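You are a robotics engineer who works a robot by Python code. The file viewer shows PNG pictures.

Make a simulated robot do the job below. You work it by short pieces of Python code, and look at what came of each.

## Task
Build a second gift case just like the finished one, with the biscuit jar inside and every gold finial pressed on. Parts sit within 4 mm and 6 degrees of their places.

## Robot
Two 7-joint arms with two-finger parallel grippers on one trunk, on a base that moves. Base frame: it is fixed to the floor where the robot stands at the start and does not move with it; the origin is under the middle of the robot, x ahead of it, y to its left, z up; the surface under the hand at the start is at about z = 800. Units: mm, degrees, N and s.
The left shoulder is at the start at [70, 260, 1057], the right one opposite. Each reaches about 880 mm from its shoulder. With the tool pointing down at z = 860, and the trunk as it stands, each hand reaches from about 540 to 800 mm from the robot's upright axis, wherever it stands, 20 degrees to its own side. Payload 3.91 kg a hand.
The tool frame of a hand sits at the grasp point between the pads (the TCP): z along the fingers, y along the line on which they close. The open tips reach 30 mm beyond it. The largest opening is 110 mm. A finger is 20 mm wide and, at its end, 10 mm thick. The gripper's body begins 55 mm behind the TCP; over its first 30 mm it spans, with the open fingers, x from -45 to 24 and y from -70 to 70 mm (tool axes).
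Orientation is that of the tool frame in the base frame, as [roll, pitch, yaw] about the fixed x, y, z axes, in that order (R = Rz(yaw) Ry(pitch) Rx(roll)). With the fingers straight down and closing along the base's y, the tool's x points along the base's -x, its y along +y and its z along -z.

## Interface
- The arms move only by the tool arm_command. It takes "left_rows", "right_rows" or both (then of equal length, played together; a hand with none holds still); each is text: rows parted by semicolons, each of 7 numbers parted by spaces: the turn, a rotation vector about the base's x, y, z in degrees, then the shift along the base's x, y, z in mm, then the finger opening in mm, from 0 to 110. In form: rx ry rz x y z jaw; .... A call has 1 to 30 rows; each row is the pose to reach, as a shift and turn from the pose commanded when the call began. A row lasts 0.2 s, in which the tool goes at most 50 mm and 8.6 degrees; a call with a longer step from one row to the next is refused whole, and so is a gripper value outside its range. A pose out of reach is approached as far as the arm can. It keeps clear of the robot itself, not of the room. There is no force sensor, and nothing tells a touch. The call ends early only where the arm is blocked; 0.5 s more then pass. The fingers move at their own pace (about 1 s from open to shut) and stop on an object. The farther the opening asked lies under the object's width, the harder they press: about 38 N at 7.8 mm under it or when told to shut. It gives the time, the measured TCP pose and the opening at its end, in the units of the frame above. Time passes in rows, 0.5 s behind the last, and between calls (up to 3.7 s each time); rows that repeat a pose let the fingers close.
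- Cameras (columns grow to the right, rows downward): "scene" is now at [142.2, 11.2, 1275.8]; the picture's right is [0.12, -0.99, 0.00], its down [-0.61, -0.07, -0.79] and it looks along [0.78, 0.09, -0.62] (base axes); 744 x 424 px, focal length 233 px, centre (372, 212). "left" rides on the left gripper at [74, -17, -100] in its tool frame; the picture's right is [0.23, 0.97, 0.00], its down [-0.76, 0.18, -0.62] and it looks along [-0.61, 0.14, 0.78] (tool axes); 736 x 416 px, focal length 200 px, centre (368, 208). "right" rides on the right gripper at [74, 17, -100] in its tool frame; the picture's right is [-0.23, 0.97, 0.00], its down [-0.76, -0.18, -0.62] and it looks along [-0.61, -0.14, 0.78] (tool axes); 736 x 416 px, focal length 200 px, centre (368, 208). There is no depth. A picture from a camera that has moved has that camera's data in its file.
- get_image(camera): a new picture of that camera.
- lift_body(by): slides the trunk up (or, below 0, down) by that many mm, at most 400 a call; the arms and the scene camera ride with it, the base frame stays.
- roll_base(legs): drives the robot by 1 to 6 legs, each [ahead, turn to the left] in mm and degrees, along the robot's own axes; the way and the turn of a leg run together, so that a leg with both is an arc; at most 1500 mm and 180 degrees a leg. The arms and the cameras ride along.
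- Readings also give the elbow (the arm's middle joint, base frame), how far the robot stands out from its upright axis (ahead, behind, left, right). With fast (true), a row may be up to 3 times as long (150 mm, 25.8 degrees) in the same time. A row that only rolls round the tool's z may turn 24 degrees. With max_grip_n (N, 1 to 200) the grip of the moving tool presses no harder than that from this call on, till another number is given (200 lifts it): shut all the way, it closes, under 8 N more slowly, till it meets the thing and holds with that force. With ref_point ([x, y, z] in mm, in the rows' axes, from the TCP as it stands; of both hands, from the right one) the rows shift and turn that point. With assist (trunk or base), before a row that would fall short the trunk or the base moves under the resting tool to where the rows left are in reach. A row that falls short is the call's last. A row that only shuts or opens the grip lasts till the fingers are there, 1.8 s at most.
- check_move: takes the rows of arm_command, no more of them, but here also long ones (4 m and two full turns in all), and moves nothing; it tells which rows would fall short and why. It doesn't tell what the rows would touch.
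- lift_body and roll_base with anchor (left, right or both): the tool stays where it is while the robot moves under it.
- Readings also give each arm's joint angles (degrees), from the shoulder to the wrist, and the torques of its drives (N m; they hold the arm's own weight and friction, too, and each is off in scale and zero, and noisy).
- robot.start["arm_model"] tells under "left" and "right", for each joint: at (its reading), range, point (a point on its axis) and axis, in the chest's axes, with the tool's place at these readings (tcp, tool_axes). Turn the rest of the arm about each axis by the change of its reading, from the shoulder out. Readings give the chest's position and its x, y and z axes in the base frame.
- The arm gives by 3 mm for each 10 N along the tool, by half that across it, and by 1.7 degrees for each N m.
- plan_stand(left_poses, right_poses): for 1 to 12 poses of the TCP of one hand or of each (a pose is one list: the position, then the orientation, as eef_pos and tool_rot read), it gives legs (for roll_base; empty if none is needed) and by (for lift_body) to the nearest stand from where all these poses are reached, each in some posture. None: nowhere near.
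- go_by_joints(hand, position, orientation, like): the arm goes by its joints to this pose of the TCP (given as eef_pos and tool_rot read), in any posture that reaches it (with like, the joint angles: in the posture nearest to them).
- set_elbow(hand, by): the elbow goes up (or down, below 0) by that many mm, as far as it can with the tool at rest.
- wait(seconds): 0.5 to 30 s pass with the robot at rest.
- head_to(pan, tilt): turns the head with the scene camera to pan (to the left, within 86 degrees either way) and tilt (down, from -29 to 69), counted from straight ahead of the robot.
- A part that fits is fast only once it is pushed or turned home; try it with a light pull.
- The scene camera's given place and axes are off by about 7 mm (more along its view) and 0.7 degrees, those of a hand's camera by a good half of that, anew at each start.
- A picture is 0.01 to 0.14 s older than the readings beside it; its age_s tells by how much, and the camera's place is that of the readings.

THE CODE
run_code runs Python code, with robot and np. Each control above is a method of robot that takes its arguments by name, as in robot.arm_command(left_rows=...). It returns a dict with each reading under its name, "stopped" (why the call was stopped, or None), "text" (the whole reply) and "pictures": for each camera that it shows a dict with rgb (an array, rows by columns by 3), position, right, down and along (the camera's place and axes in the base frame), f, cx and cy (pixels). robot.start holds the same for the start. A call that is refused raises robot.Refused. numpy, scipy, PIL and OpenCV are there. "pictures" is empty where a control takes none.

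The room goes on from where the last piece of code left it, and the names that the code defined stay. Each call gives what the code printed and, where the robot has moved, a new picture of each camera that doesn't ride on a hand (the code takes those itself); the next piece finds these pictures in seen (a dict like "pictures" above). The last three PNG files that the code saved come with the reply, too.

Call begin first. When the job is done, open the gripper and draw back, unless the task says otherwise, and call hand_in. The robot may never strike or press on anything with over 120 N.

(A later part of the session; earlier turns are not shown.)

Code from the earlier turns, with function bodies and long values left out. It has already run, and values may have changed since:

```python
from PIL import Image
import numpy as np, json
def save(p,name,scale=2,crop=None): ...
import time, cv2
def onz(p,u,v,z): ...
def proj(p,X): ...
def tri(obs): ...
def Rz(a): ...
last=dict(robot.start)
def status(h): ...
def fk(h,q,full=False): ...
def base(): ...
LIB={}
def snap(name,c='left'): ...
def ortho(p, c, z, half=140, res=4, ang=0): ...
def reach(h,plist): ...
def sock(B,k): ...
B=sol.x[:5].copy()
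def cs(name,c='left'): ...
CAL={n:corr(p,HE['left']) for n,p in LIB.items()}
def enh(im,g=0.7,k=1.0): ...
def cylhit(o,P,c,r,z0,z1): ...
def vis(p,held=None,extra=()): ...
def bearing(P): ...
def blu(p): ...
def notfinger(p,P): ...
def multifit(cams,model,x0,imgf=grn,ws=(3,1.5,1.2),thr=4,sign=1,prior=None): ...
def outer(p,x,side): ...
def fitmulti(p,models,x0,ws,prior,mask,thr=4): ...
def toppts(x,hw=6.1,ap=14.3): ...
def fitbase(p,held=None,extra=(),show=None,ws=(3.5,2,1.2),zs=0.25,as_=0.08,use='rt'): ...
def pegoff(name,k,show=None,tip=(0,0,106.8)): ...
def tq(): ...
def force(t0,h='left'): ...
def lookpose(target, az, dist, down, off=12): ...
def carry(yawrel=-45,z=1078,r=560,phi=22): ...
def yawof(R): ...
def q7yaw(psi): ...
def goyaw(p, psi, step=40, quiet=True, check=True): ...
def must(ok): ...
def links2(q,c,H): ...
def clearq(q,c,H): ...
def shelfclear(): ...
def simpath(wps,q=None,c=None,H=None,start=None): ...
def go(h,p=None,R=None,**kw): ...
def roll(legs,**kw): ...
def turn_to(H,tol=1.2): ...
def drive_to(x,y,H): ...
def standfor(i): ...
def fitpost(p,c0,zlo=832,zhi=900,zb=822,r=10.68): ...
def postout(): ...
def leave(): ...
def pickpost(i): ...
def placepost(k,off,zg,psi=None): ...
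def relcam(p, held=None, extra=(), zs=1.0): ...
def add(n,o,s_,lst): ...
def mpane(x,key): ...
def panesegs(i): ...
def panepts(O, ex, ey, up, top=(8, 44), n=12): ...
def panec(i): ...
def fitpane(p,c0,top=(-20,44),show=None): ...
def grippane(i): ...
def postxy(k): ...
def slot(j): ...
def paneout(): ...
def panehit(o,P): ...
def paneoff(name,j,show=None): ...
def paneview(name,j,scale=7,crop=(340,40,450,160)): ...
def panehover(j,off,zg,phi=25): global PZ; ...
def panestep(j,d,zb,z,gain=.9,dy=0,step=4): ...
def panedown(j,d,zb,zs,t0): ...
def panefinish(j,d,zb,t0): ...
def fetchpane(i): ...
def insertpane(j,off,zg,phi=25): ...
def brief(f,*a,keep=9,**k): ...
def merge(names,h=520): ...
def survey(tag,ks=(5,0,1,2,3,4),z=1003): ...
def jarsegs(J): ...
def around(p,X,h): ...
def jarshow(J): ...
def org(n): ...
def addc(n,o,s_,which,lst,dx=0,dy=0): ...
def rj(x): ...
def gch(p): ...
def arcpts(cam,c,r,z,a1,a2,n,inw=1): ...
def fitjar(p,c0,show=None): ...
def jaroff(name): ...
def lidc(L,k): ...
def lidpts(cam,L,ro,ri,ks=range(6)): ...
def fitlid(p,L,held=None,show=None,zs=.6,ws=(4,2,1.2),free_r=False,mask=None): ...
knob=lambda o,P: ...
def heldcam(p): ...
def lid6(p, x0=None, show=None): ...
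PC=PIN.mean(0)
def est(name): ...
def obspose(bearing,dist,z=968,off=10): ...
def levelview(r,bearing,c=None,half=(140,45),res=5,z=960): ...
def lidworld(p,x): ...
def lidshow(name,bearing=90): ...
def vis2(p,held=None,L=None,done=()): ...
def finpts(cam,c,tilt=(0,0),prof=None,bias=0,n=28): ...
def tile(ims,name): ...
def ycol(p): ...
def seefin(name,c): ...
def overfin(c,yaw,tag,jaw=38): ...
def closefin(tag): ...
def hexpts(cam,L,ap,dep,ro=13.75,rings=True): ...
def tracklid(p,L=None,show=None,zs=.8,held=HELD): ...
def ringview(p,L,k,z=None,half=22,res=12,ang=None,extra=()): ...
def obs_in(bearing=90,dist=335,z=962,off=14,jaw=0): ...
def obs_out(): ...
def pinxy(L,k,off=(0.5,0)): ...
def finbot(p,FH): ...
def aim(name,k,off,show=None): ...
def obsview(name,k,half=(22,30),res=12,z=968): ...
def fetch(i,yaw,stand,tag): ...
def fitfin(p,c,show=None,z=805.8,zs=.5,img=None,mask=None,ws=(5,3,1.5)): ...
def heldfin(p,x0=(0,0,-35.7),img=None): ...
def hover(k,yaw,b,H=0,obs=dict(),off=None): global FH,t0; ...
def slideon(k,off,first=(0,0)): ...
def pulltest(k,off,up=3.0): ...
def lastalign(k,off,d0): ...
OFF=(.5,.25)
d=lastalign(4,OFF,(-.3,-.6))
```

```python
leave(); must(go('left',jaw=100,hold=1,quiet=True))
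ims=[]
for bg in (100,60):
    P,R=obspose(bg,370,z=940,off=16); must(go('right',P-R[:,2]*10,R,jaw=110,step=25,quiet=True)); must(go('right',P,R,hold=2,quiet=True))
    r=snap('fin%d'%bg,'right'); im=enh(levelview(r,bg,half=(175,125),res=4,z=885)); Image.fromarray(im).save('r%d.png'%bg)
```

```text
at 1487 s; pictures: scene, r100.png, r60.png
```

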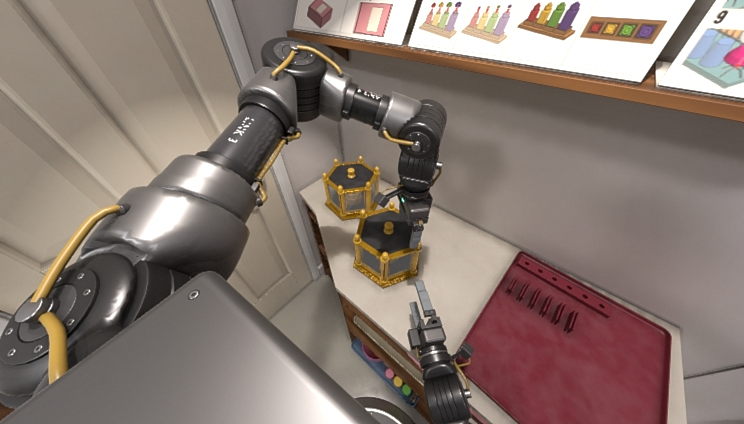

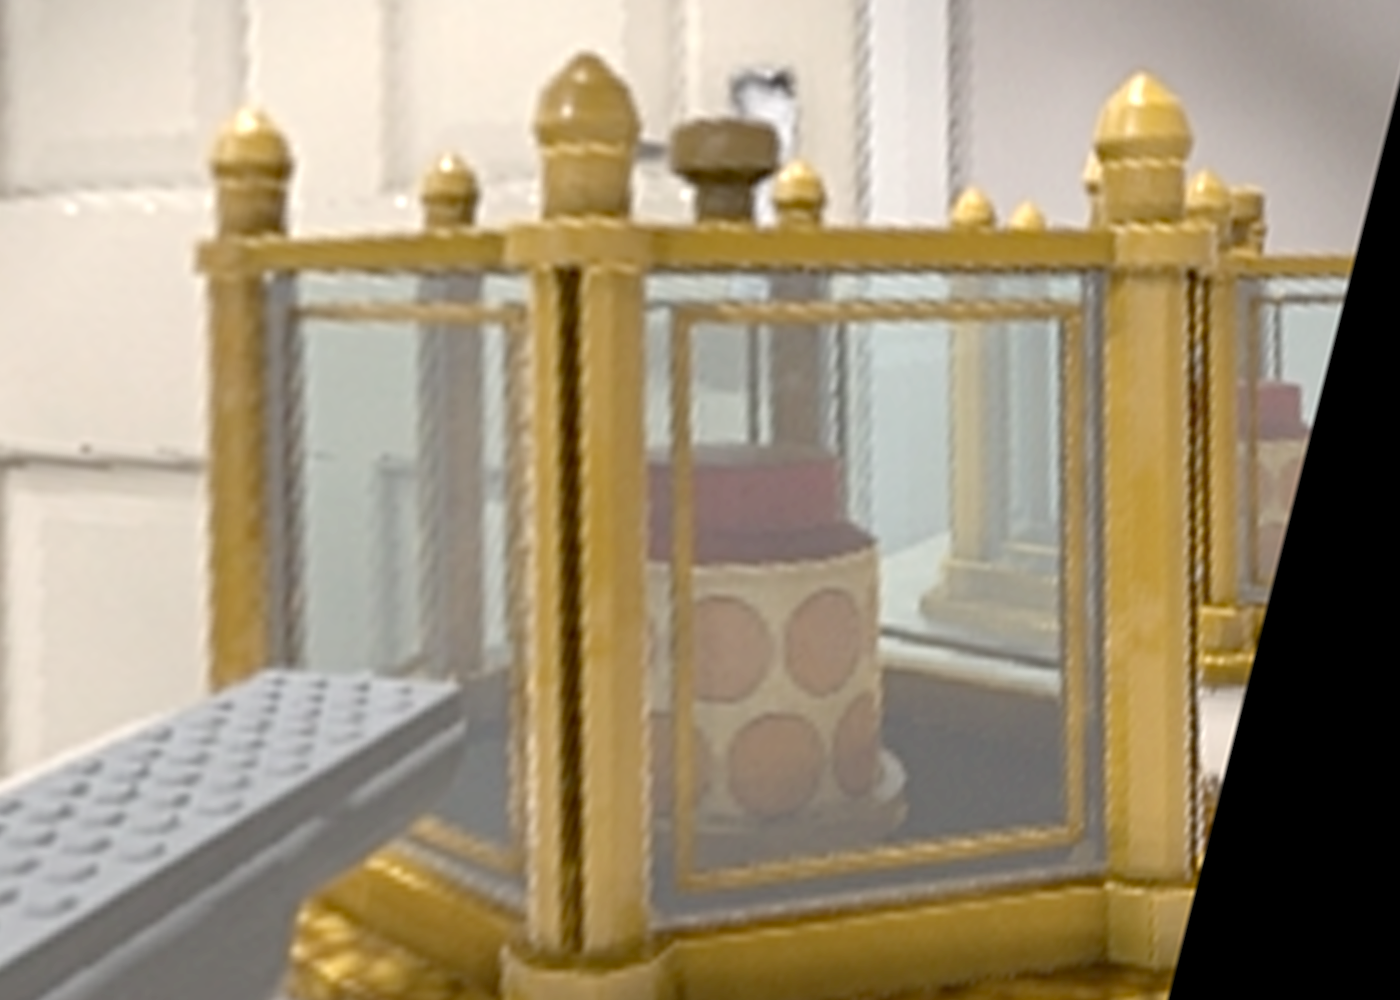

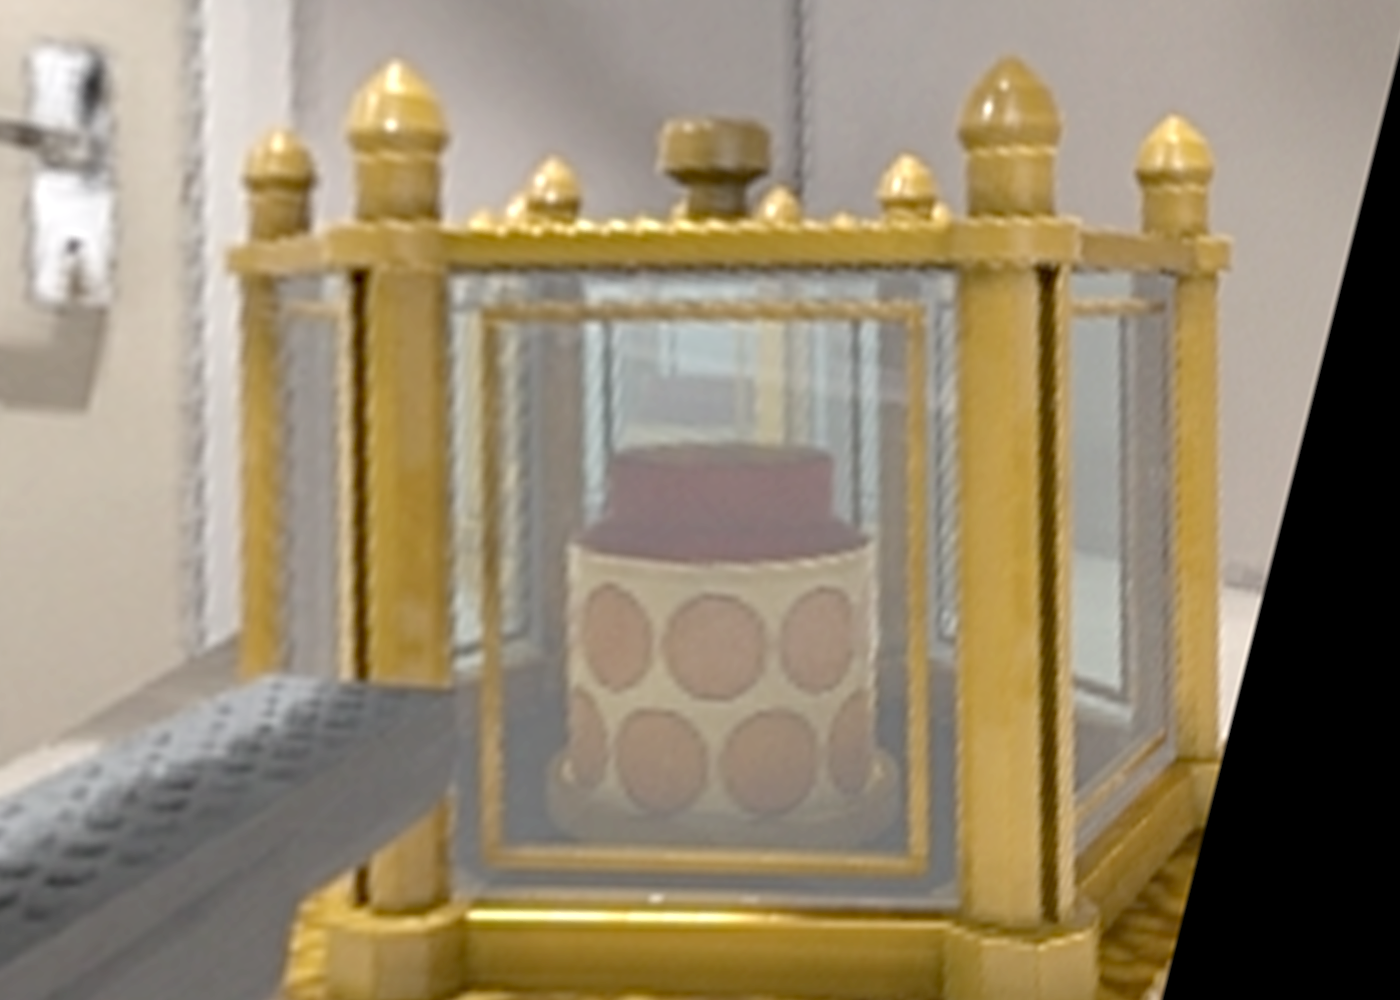

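```python
obs_out()
for tg,az,dist,down in [((724,530,880),-15,330,35),((724,530,880),-40,320,38),((724,530,880),-70,320,40),((780,640,890),10,380,30)]:
    P,R=lookpose(tg,az,dist,down,off=14); print(az,P,P+R[:,2]*30,reach('left',[(P+[0,0,30],R)])[0],reach('left',[(P,R)])[0],simpath([(P,R)]))
```

```text
-15 [ 578.72  587.25 1046.16] [ 597.73  582.15 1023.52] True True (171, 3, np.float64(0.0), array([  86.9 ,   78.59, -112.84,  140.75,  -32.8 ,  -43.33,  111.32]))
-40 [ 629.38  632.49 1047.89] [ 643.53  620.62 1024.25] True True (145, 18, np.float64(0.0), array([  94.95,   80.3 , -114.1 ,  119.83,  -34.63,   -5.29,   82.69]))
-70 [ 695.34  660.48 1052.62] [ 701.37  643.91 1028.35] True True (128, 19, np.float64(0.0), array([  98.7 ,   65.86, -116.96,   89.93,  -43.7 ,   28.53,   51.17]))
10 [ 567.81  620.55 1067.  ] [ 589.06  624.3  1046.16] False False (168, 0, np.float64(44.4), array([ 111.9 ,   57.96, -144.71,  144.  ,  -56.04,  -68.51,  172.  ]))
at 1493 s; pictures: scene
```

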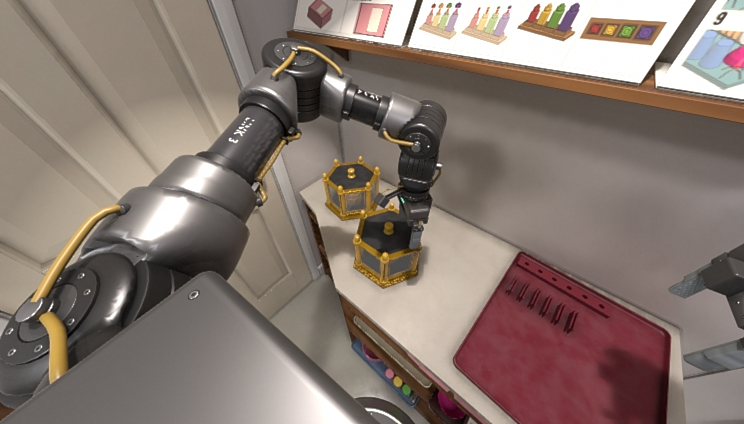

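```python
def jointsw(q):
    pp,RR,pts,axs=fk('left',q,True); c,H=base(); return pts@Rz(H).T+c
views=[((724,530,885),-35,335,38),((724,530,885),-72,330,42)]
for tg,az,dist,down in views:
    P,R=lookpose(tg,az,dist,down,off=14); print(P,jointsw(simpath([(P,R)])[3]).round())
print('now',jointsw(np.array(last['left_joint angles'])).round())
```

```text
[ 611.13  630.63 1062.13] [[ 231.  422. 1335.]
 [ 230.  494. 1335.]
 [ 242.  607. 1337.]
 [ 300.  867. 1332.]
 [ 485.  736. 1272.]
 [ 515.  698. 1212.]
 [ 543.  678. 1168.]]
[ 699.5   662.67 1068.83] [[ 231.  422. 1335.]
 [ 230.  494. 1335.]
 [ 277.  597. 1345.]
 [ 415.  825. 1360.]
 [ 634.  771. 1296.]
 [ 667.  764. 1226.]
 [ 676.  734. 1181.]]
now [[ 231.  422. 1335.]
 [ 230.  494. 1335.]
 [ 327.  546. 1362.]
 [ 570.  644. 1415.]
 [ 669.  444. 1344.]
 [ 682.  447. 1268.]
 [ 681.  447. 1213.]]
at 1493 s; pictures: none, as the robot has not moved
```

```python
def lv2px(r,bg,u,v,half=(175,125),res=4,z=885):
    e=np.array([np.sin(np.radians(bg)),-np.cos(np.radians(bg)),0]); X=np.r_[PC,z]+e*(u/res-half[0])+np.array([0,0,half[1]-v/res]); return proj(r,X)
ra,rb=LIB['fin100'],LIB['fin60']
print(tri([(ra,*lv2px(ra,100,765,75)),(rb,*lv2px(rb,60,72,45))]))
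s=seen['scene']; print([onz(s,u,v,0).round() for u,v in [(325,275),(305,295),(285,320)]])
```

```text
(array([ 658.07, 1151.88, 1083.25]), [array([-0.3,  0.1]), array([ 0.3, -0.1])])
[array([ 805., 1081.,    0.]), array([ 612., 1087.,    0.]), array([ 421., 1066.,    0.])]
at 1493 s; pictures: none, as the robot has not moved
```

```python
def rectview(p,tg,half=(170,130),res=4):
    v=np.array(tg,float)-p['position']; v/=np.linalg.norm(v); e=np.cross(v,[0,0,1.]); e/=np.linalg.norm(e); up=np.cross(e,v)
    U,V=np.meshgrid((np.arange(int(2*half[0]*res))+.5)/res-half[0],half[1]-(np.arange(int(2*half[1]*res))+.5)/res)
    uv=(proj(p,np.array(tg,float)+U[...,None]*e+V[...,None]*up)-.5).astype(np.float32); return enh(cv2.remap(p['rgb'],uv[...,0],uv[...,1],cv2.INTER_CUBIC),.85)
for i,(tg,az,dist,down) in enumerate(views):
    P,R=lookpose(tg,az,dist,down,off=14); P=P+[0,0,5]; must(go('left',P,R,step=25,astep=5,hold=2))
    p=cs('v%d'%i); Image.fromarray(rectview(p,(724,530,895))).save('v%d.png'%i); print(tracklid(p,held=None,zs=2)[0])
```

```text
left pos [610.7, 629.1, 1064.9] err [-0.43 -1.53 -2.23] [ 0.24  0.07 -0.18] gap 100.4 q [95.7, 83.5, -111.7, 126.0, -38.2, -10.5, 88.9] stop None
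[726.17 531.38 -33.43 109.9  947.47]
left pos [698.1, 662.3, 1075.0] err [-1.4  -0.37  1.17] [-0.12  0.05  0.14] gap 100.4 q [102.8, 64.7, -116.9, 88.9, -49.6, 30.1, 49.4] stop None
[724.96 529.76 -33.32 109.9  949.82]
at 1498 s; pictures: scene, v0.png, v1.png
```

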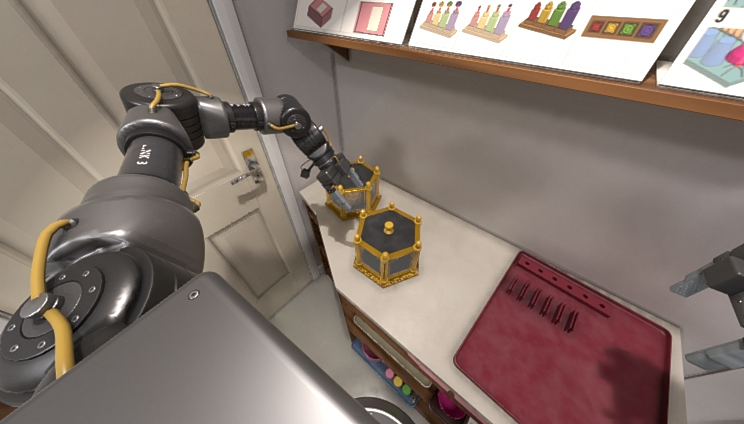

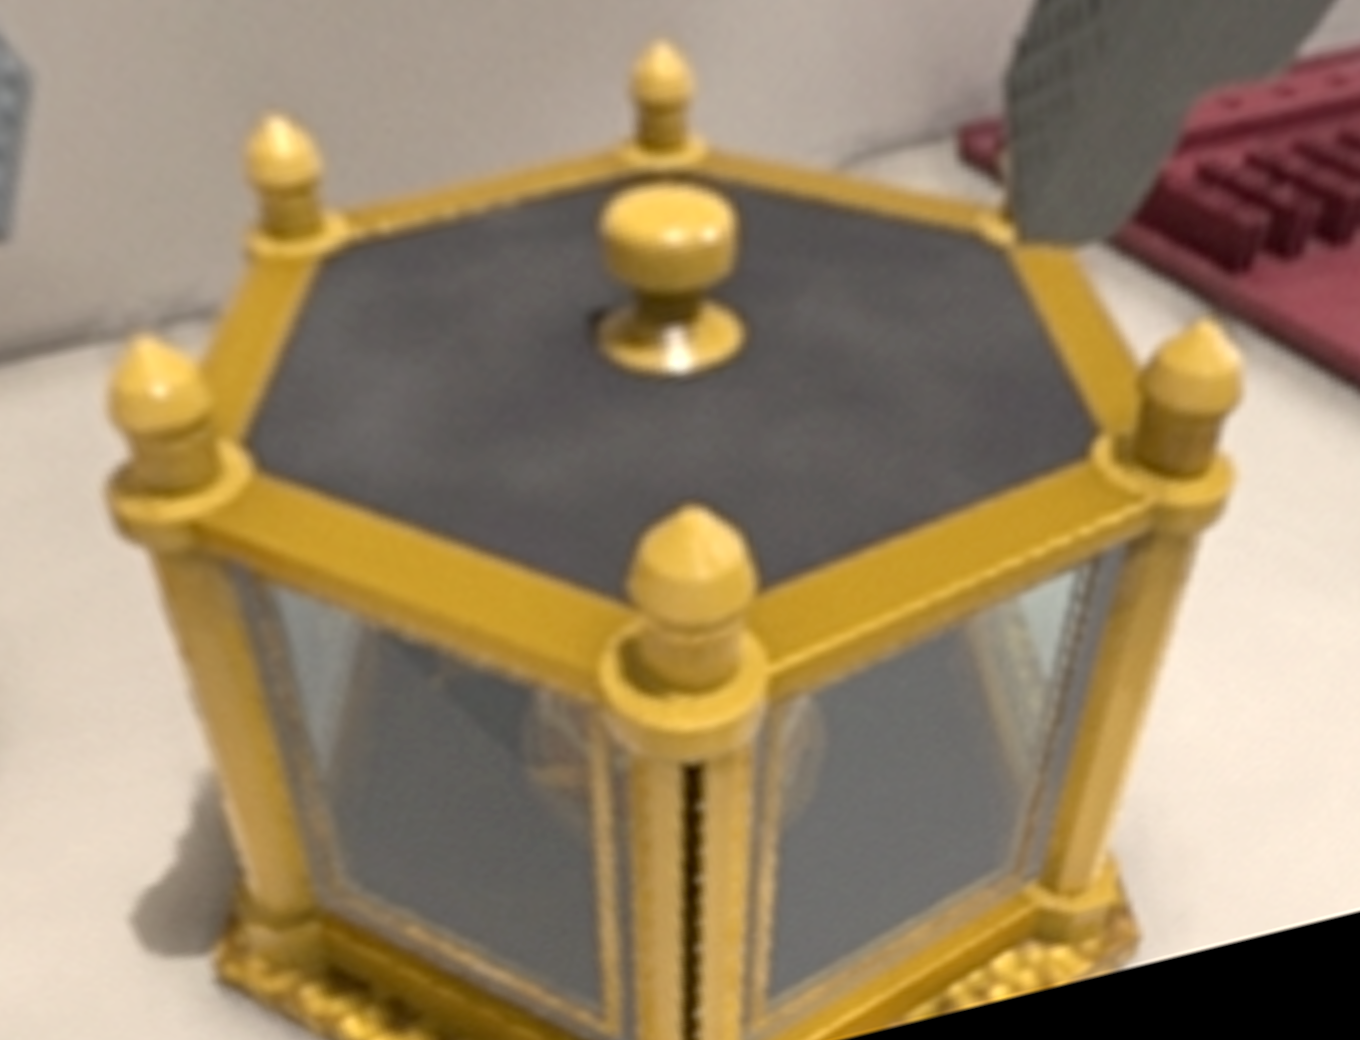

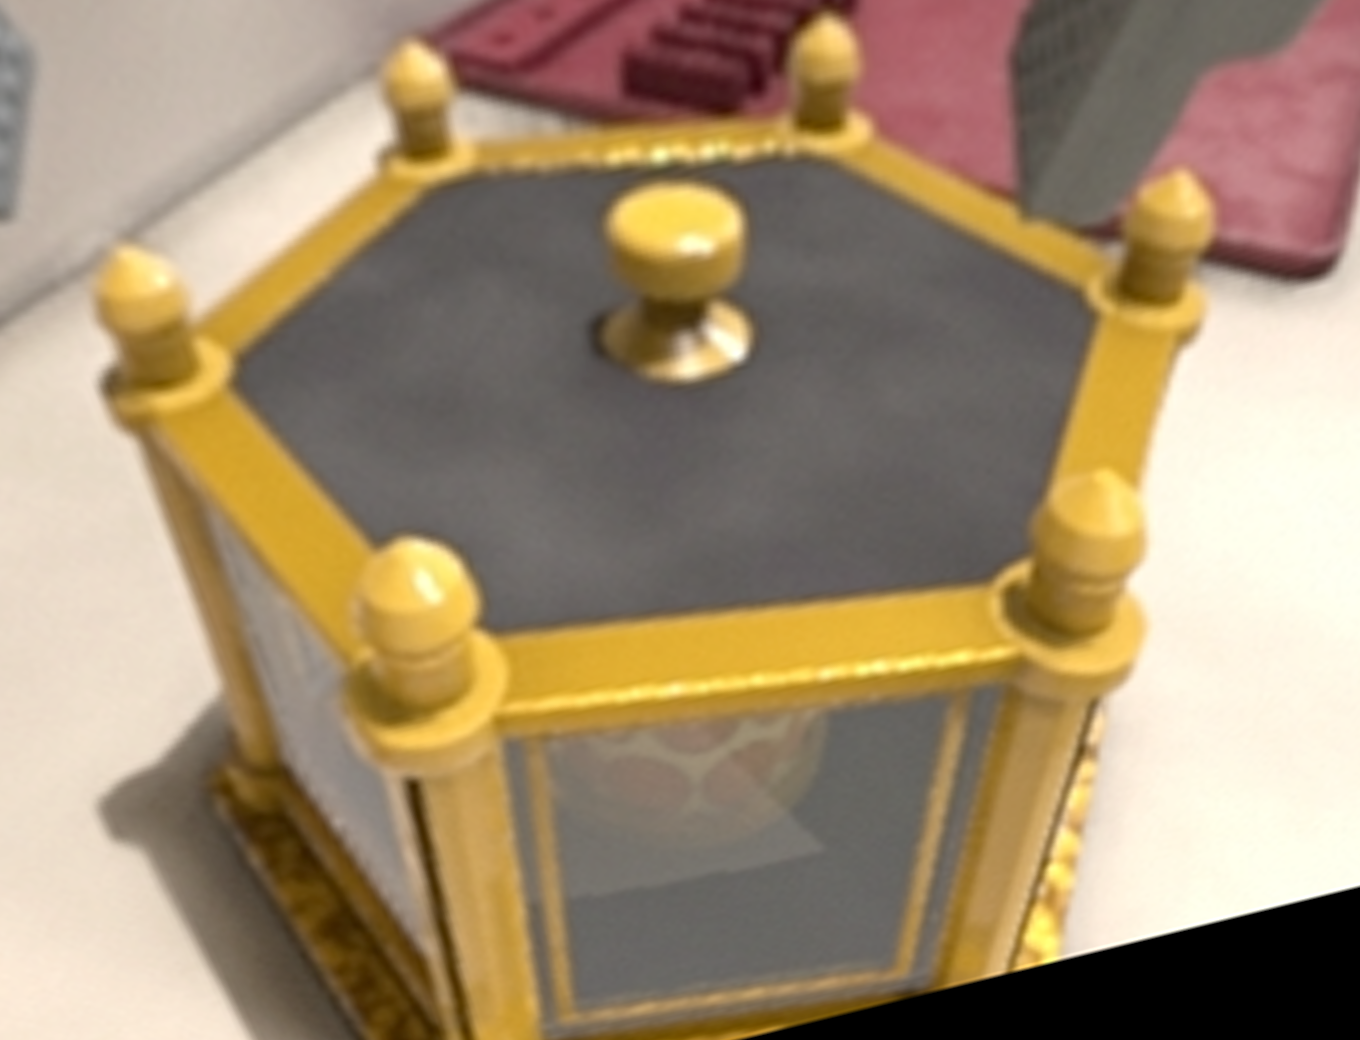

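```python
def rv2px(p,tg,u,v,half=(170,130),res=4):
    w=np.array(tg,float)-p['position']; w/=np.linalg.norm(w); e=np.cross(w,[0,0,1.]); e/=np.linalg.norm(e); up=np.cross(e,w)
    return proj(p,np.array(tg,float)+(u/res-half[0])*e+(half[1]-v/res)*up)
p=CAL['v1']
for k,(u,v) in {0:(413,42),5:(828,17),1:(125,248),2:(415,545),3:(1103,473),4:(1180,172)}.items():
    print(k,'tip - socket',(onz(p,*rv2px(p,(724,530,895),u,v),979.8)[:2]-sock(B,k)[:2]).round(1))
P,R=carry(z=1110); must(go('left',P,R,step=25,astep=5,hold=1))
p=cs('end0'); roll([[-160,0]]); must(go('left',jaw=110,hold=1)); status('right'); print(base())
s=dict(robot.get_image(camera='scene')['pictures']['scene']); uv=proj(s,np.array([790,660,880.]))
save(s,'a.png',7,(int(uv[0]-80),int(uv[1]-65),int(uv[0]+80),int(uv[1]+75)))
```

```text
0 tip - socket [ 1.7 -4.4]
5 tip - socket [ 1.7 -5.3]
1 tip - socket [ 2.1 -1.7]
2 tip - socket [-0.9 -1.3]
3 tip - socket [ 0.7 -1.6]
4 tip - socket [-0.2 -2.6]
left pos [680.0, 447.6, 1110.6] err [1.03 0.35 0.6 ] [0.14 0.14 0.07] gap 100.4 q [110.0, 27.0, -114.7, 104.7, -70.8, 13.4, 121.2] stop None
left pos [519.3, 446.3, 1110.6] err [0.  0.3 0.2] [-0.07  0.07  0.  ] gap 109.9 q [109.9, 27.0, -114.7, 104.7, -70.9, 13.4, 121.1] stop None
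right pos [501.9, -24.5, 1200.1] err [0.2 0.1 0. ] [0. 0. 0.] gap 109.8 q [125.5, 33.5, -119.8, 110.6, -71.4, 24.5, 73.2] stop None
(array([   1.2,  230.9, 1335.2]), np.float64(0.5442935316045925))
at 1503 s; pictures: scene, a.png
```

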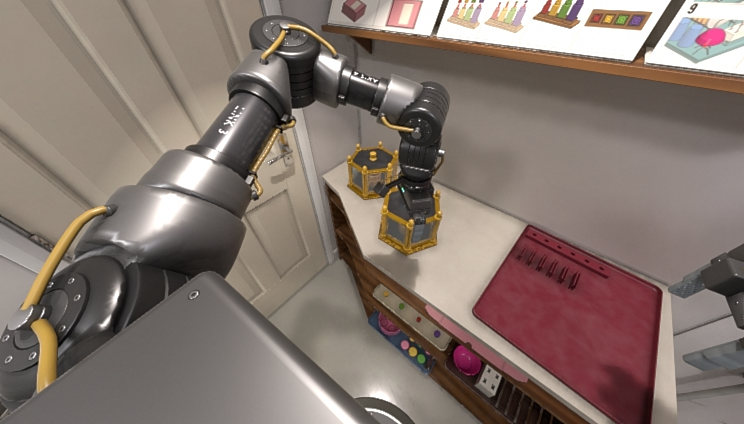

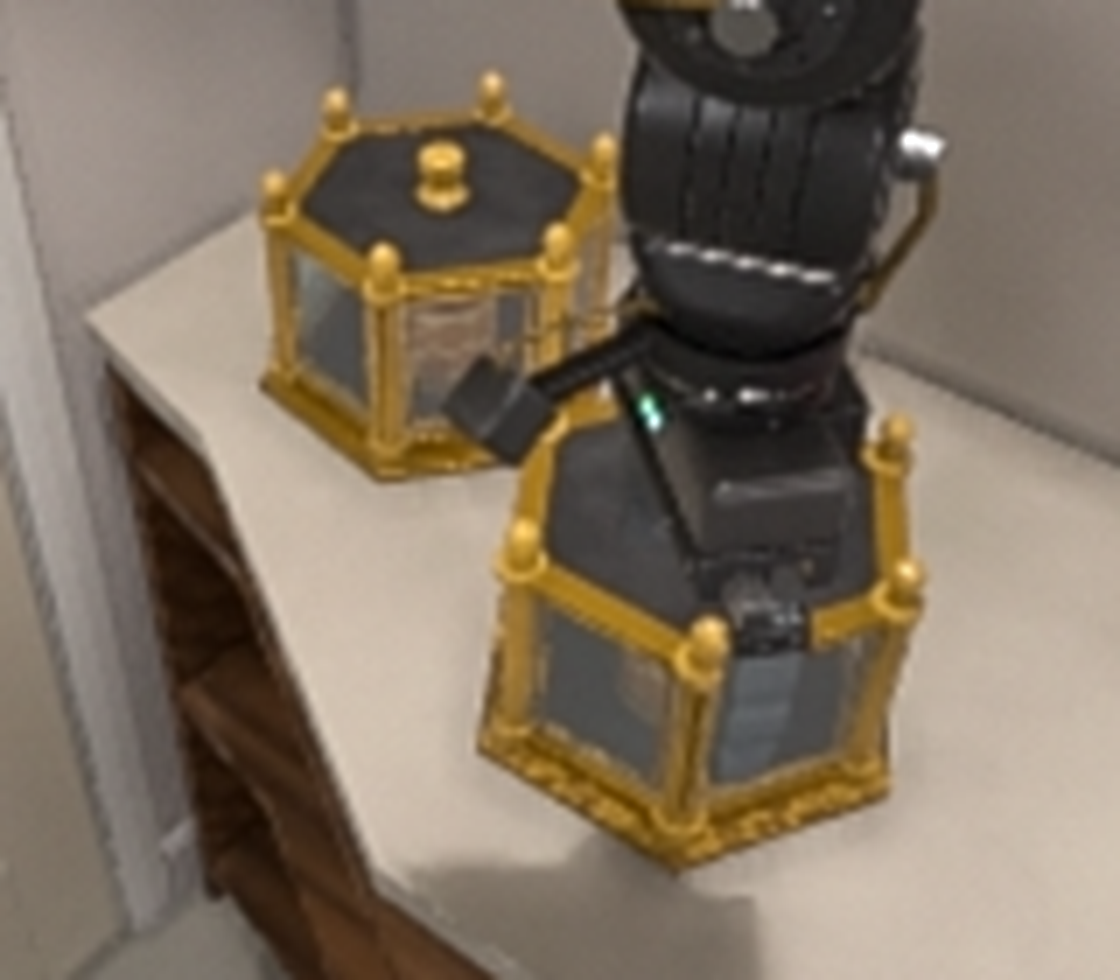

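```python
p=CAL['end0']; L,inf=tracklid(p,held=None,zs=2); print(L,inf['n'],inf['mad'])
ims=[]
for k in range(6):
    im=enh(ortho(p,sock(B,k),L[4]+16.5,half=20,res=7),.8); n=im.shape[0]
    cv2.circle(im,(n*8-8,n*8-8),int(9.4*7*16),(0,255,0),1,cv2.LINE_AA,4); cv2.circle(im,(n//2,n//2),2,(255,0,0),-1); ims.append(im)
tile(ims,'b.png'); save(p,'a.png',2)
```

```text
[724.5  531.48 -33.4  109.9  948.2 ] 72 0.11
at 1503 s; pictures: b.png, a.png
```

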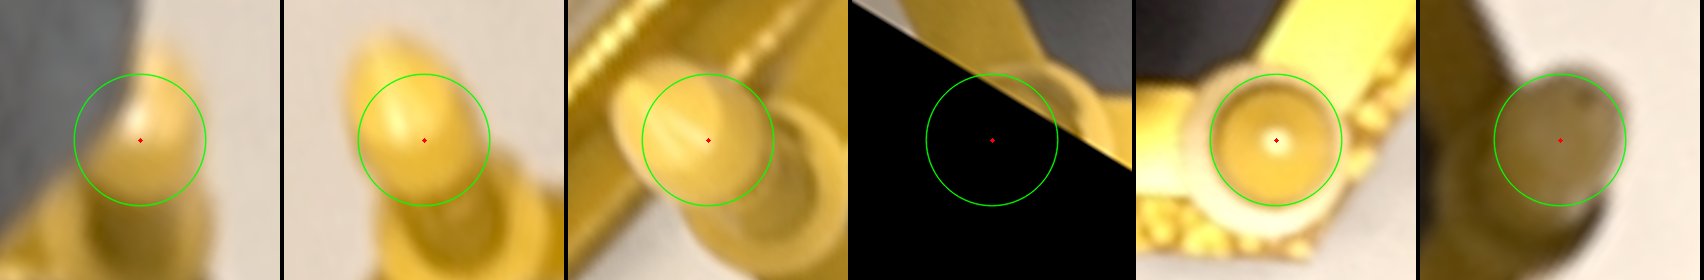

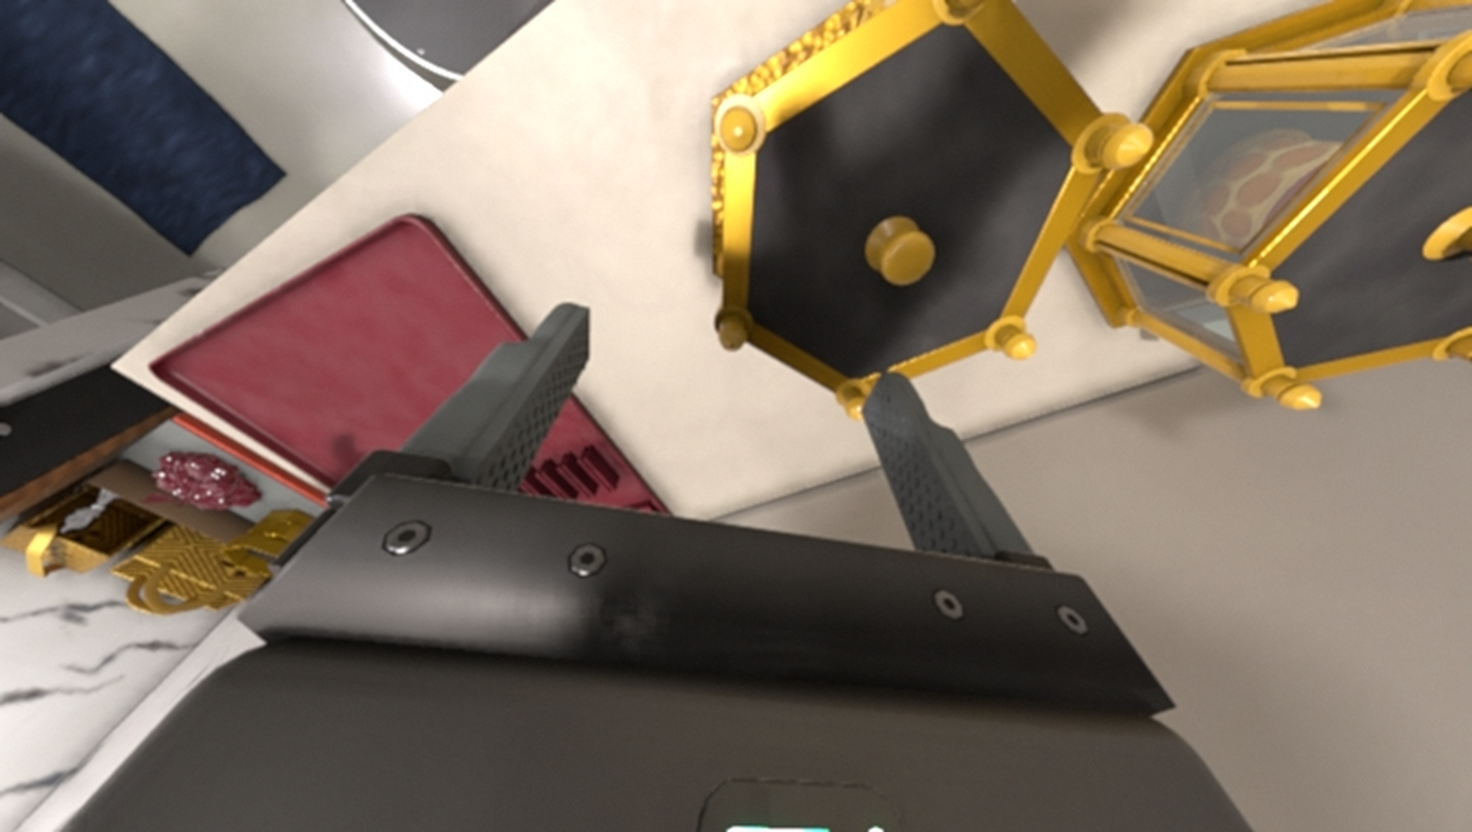

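Request:
hand_in()

```text
Handed in.
```

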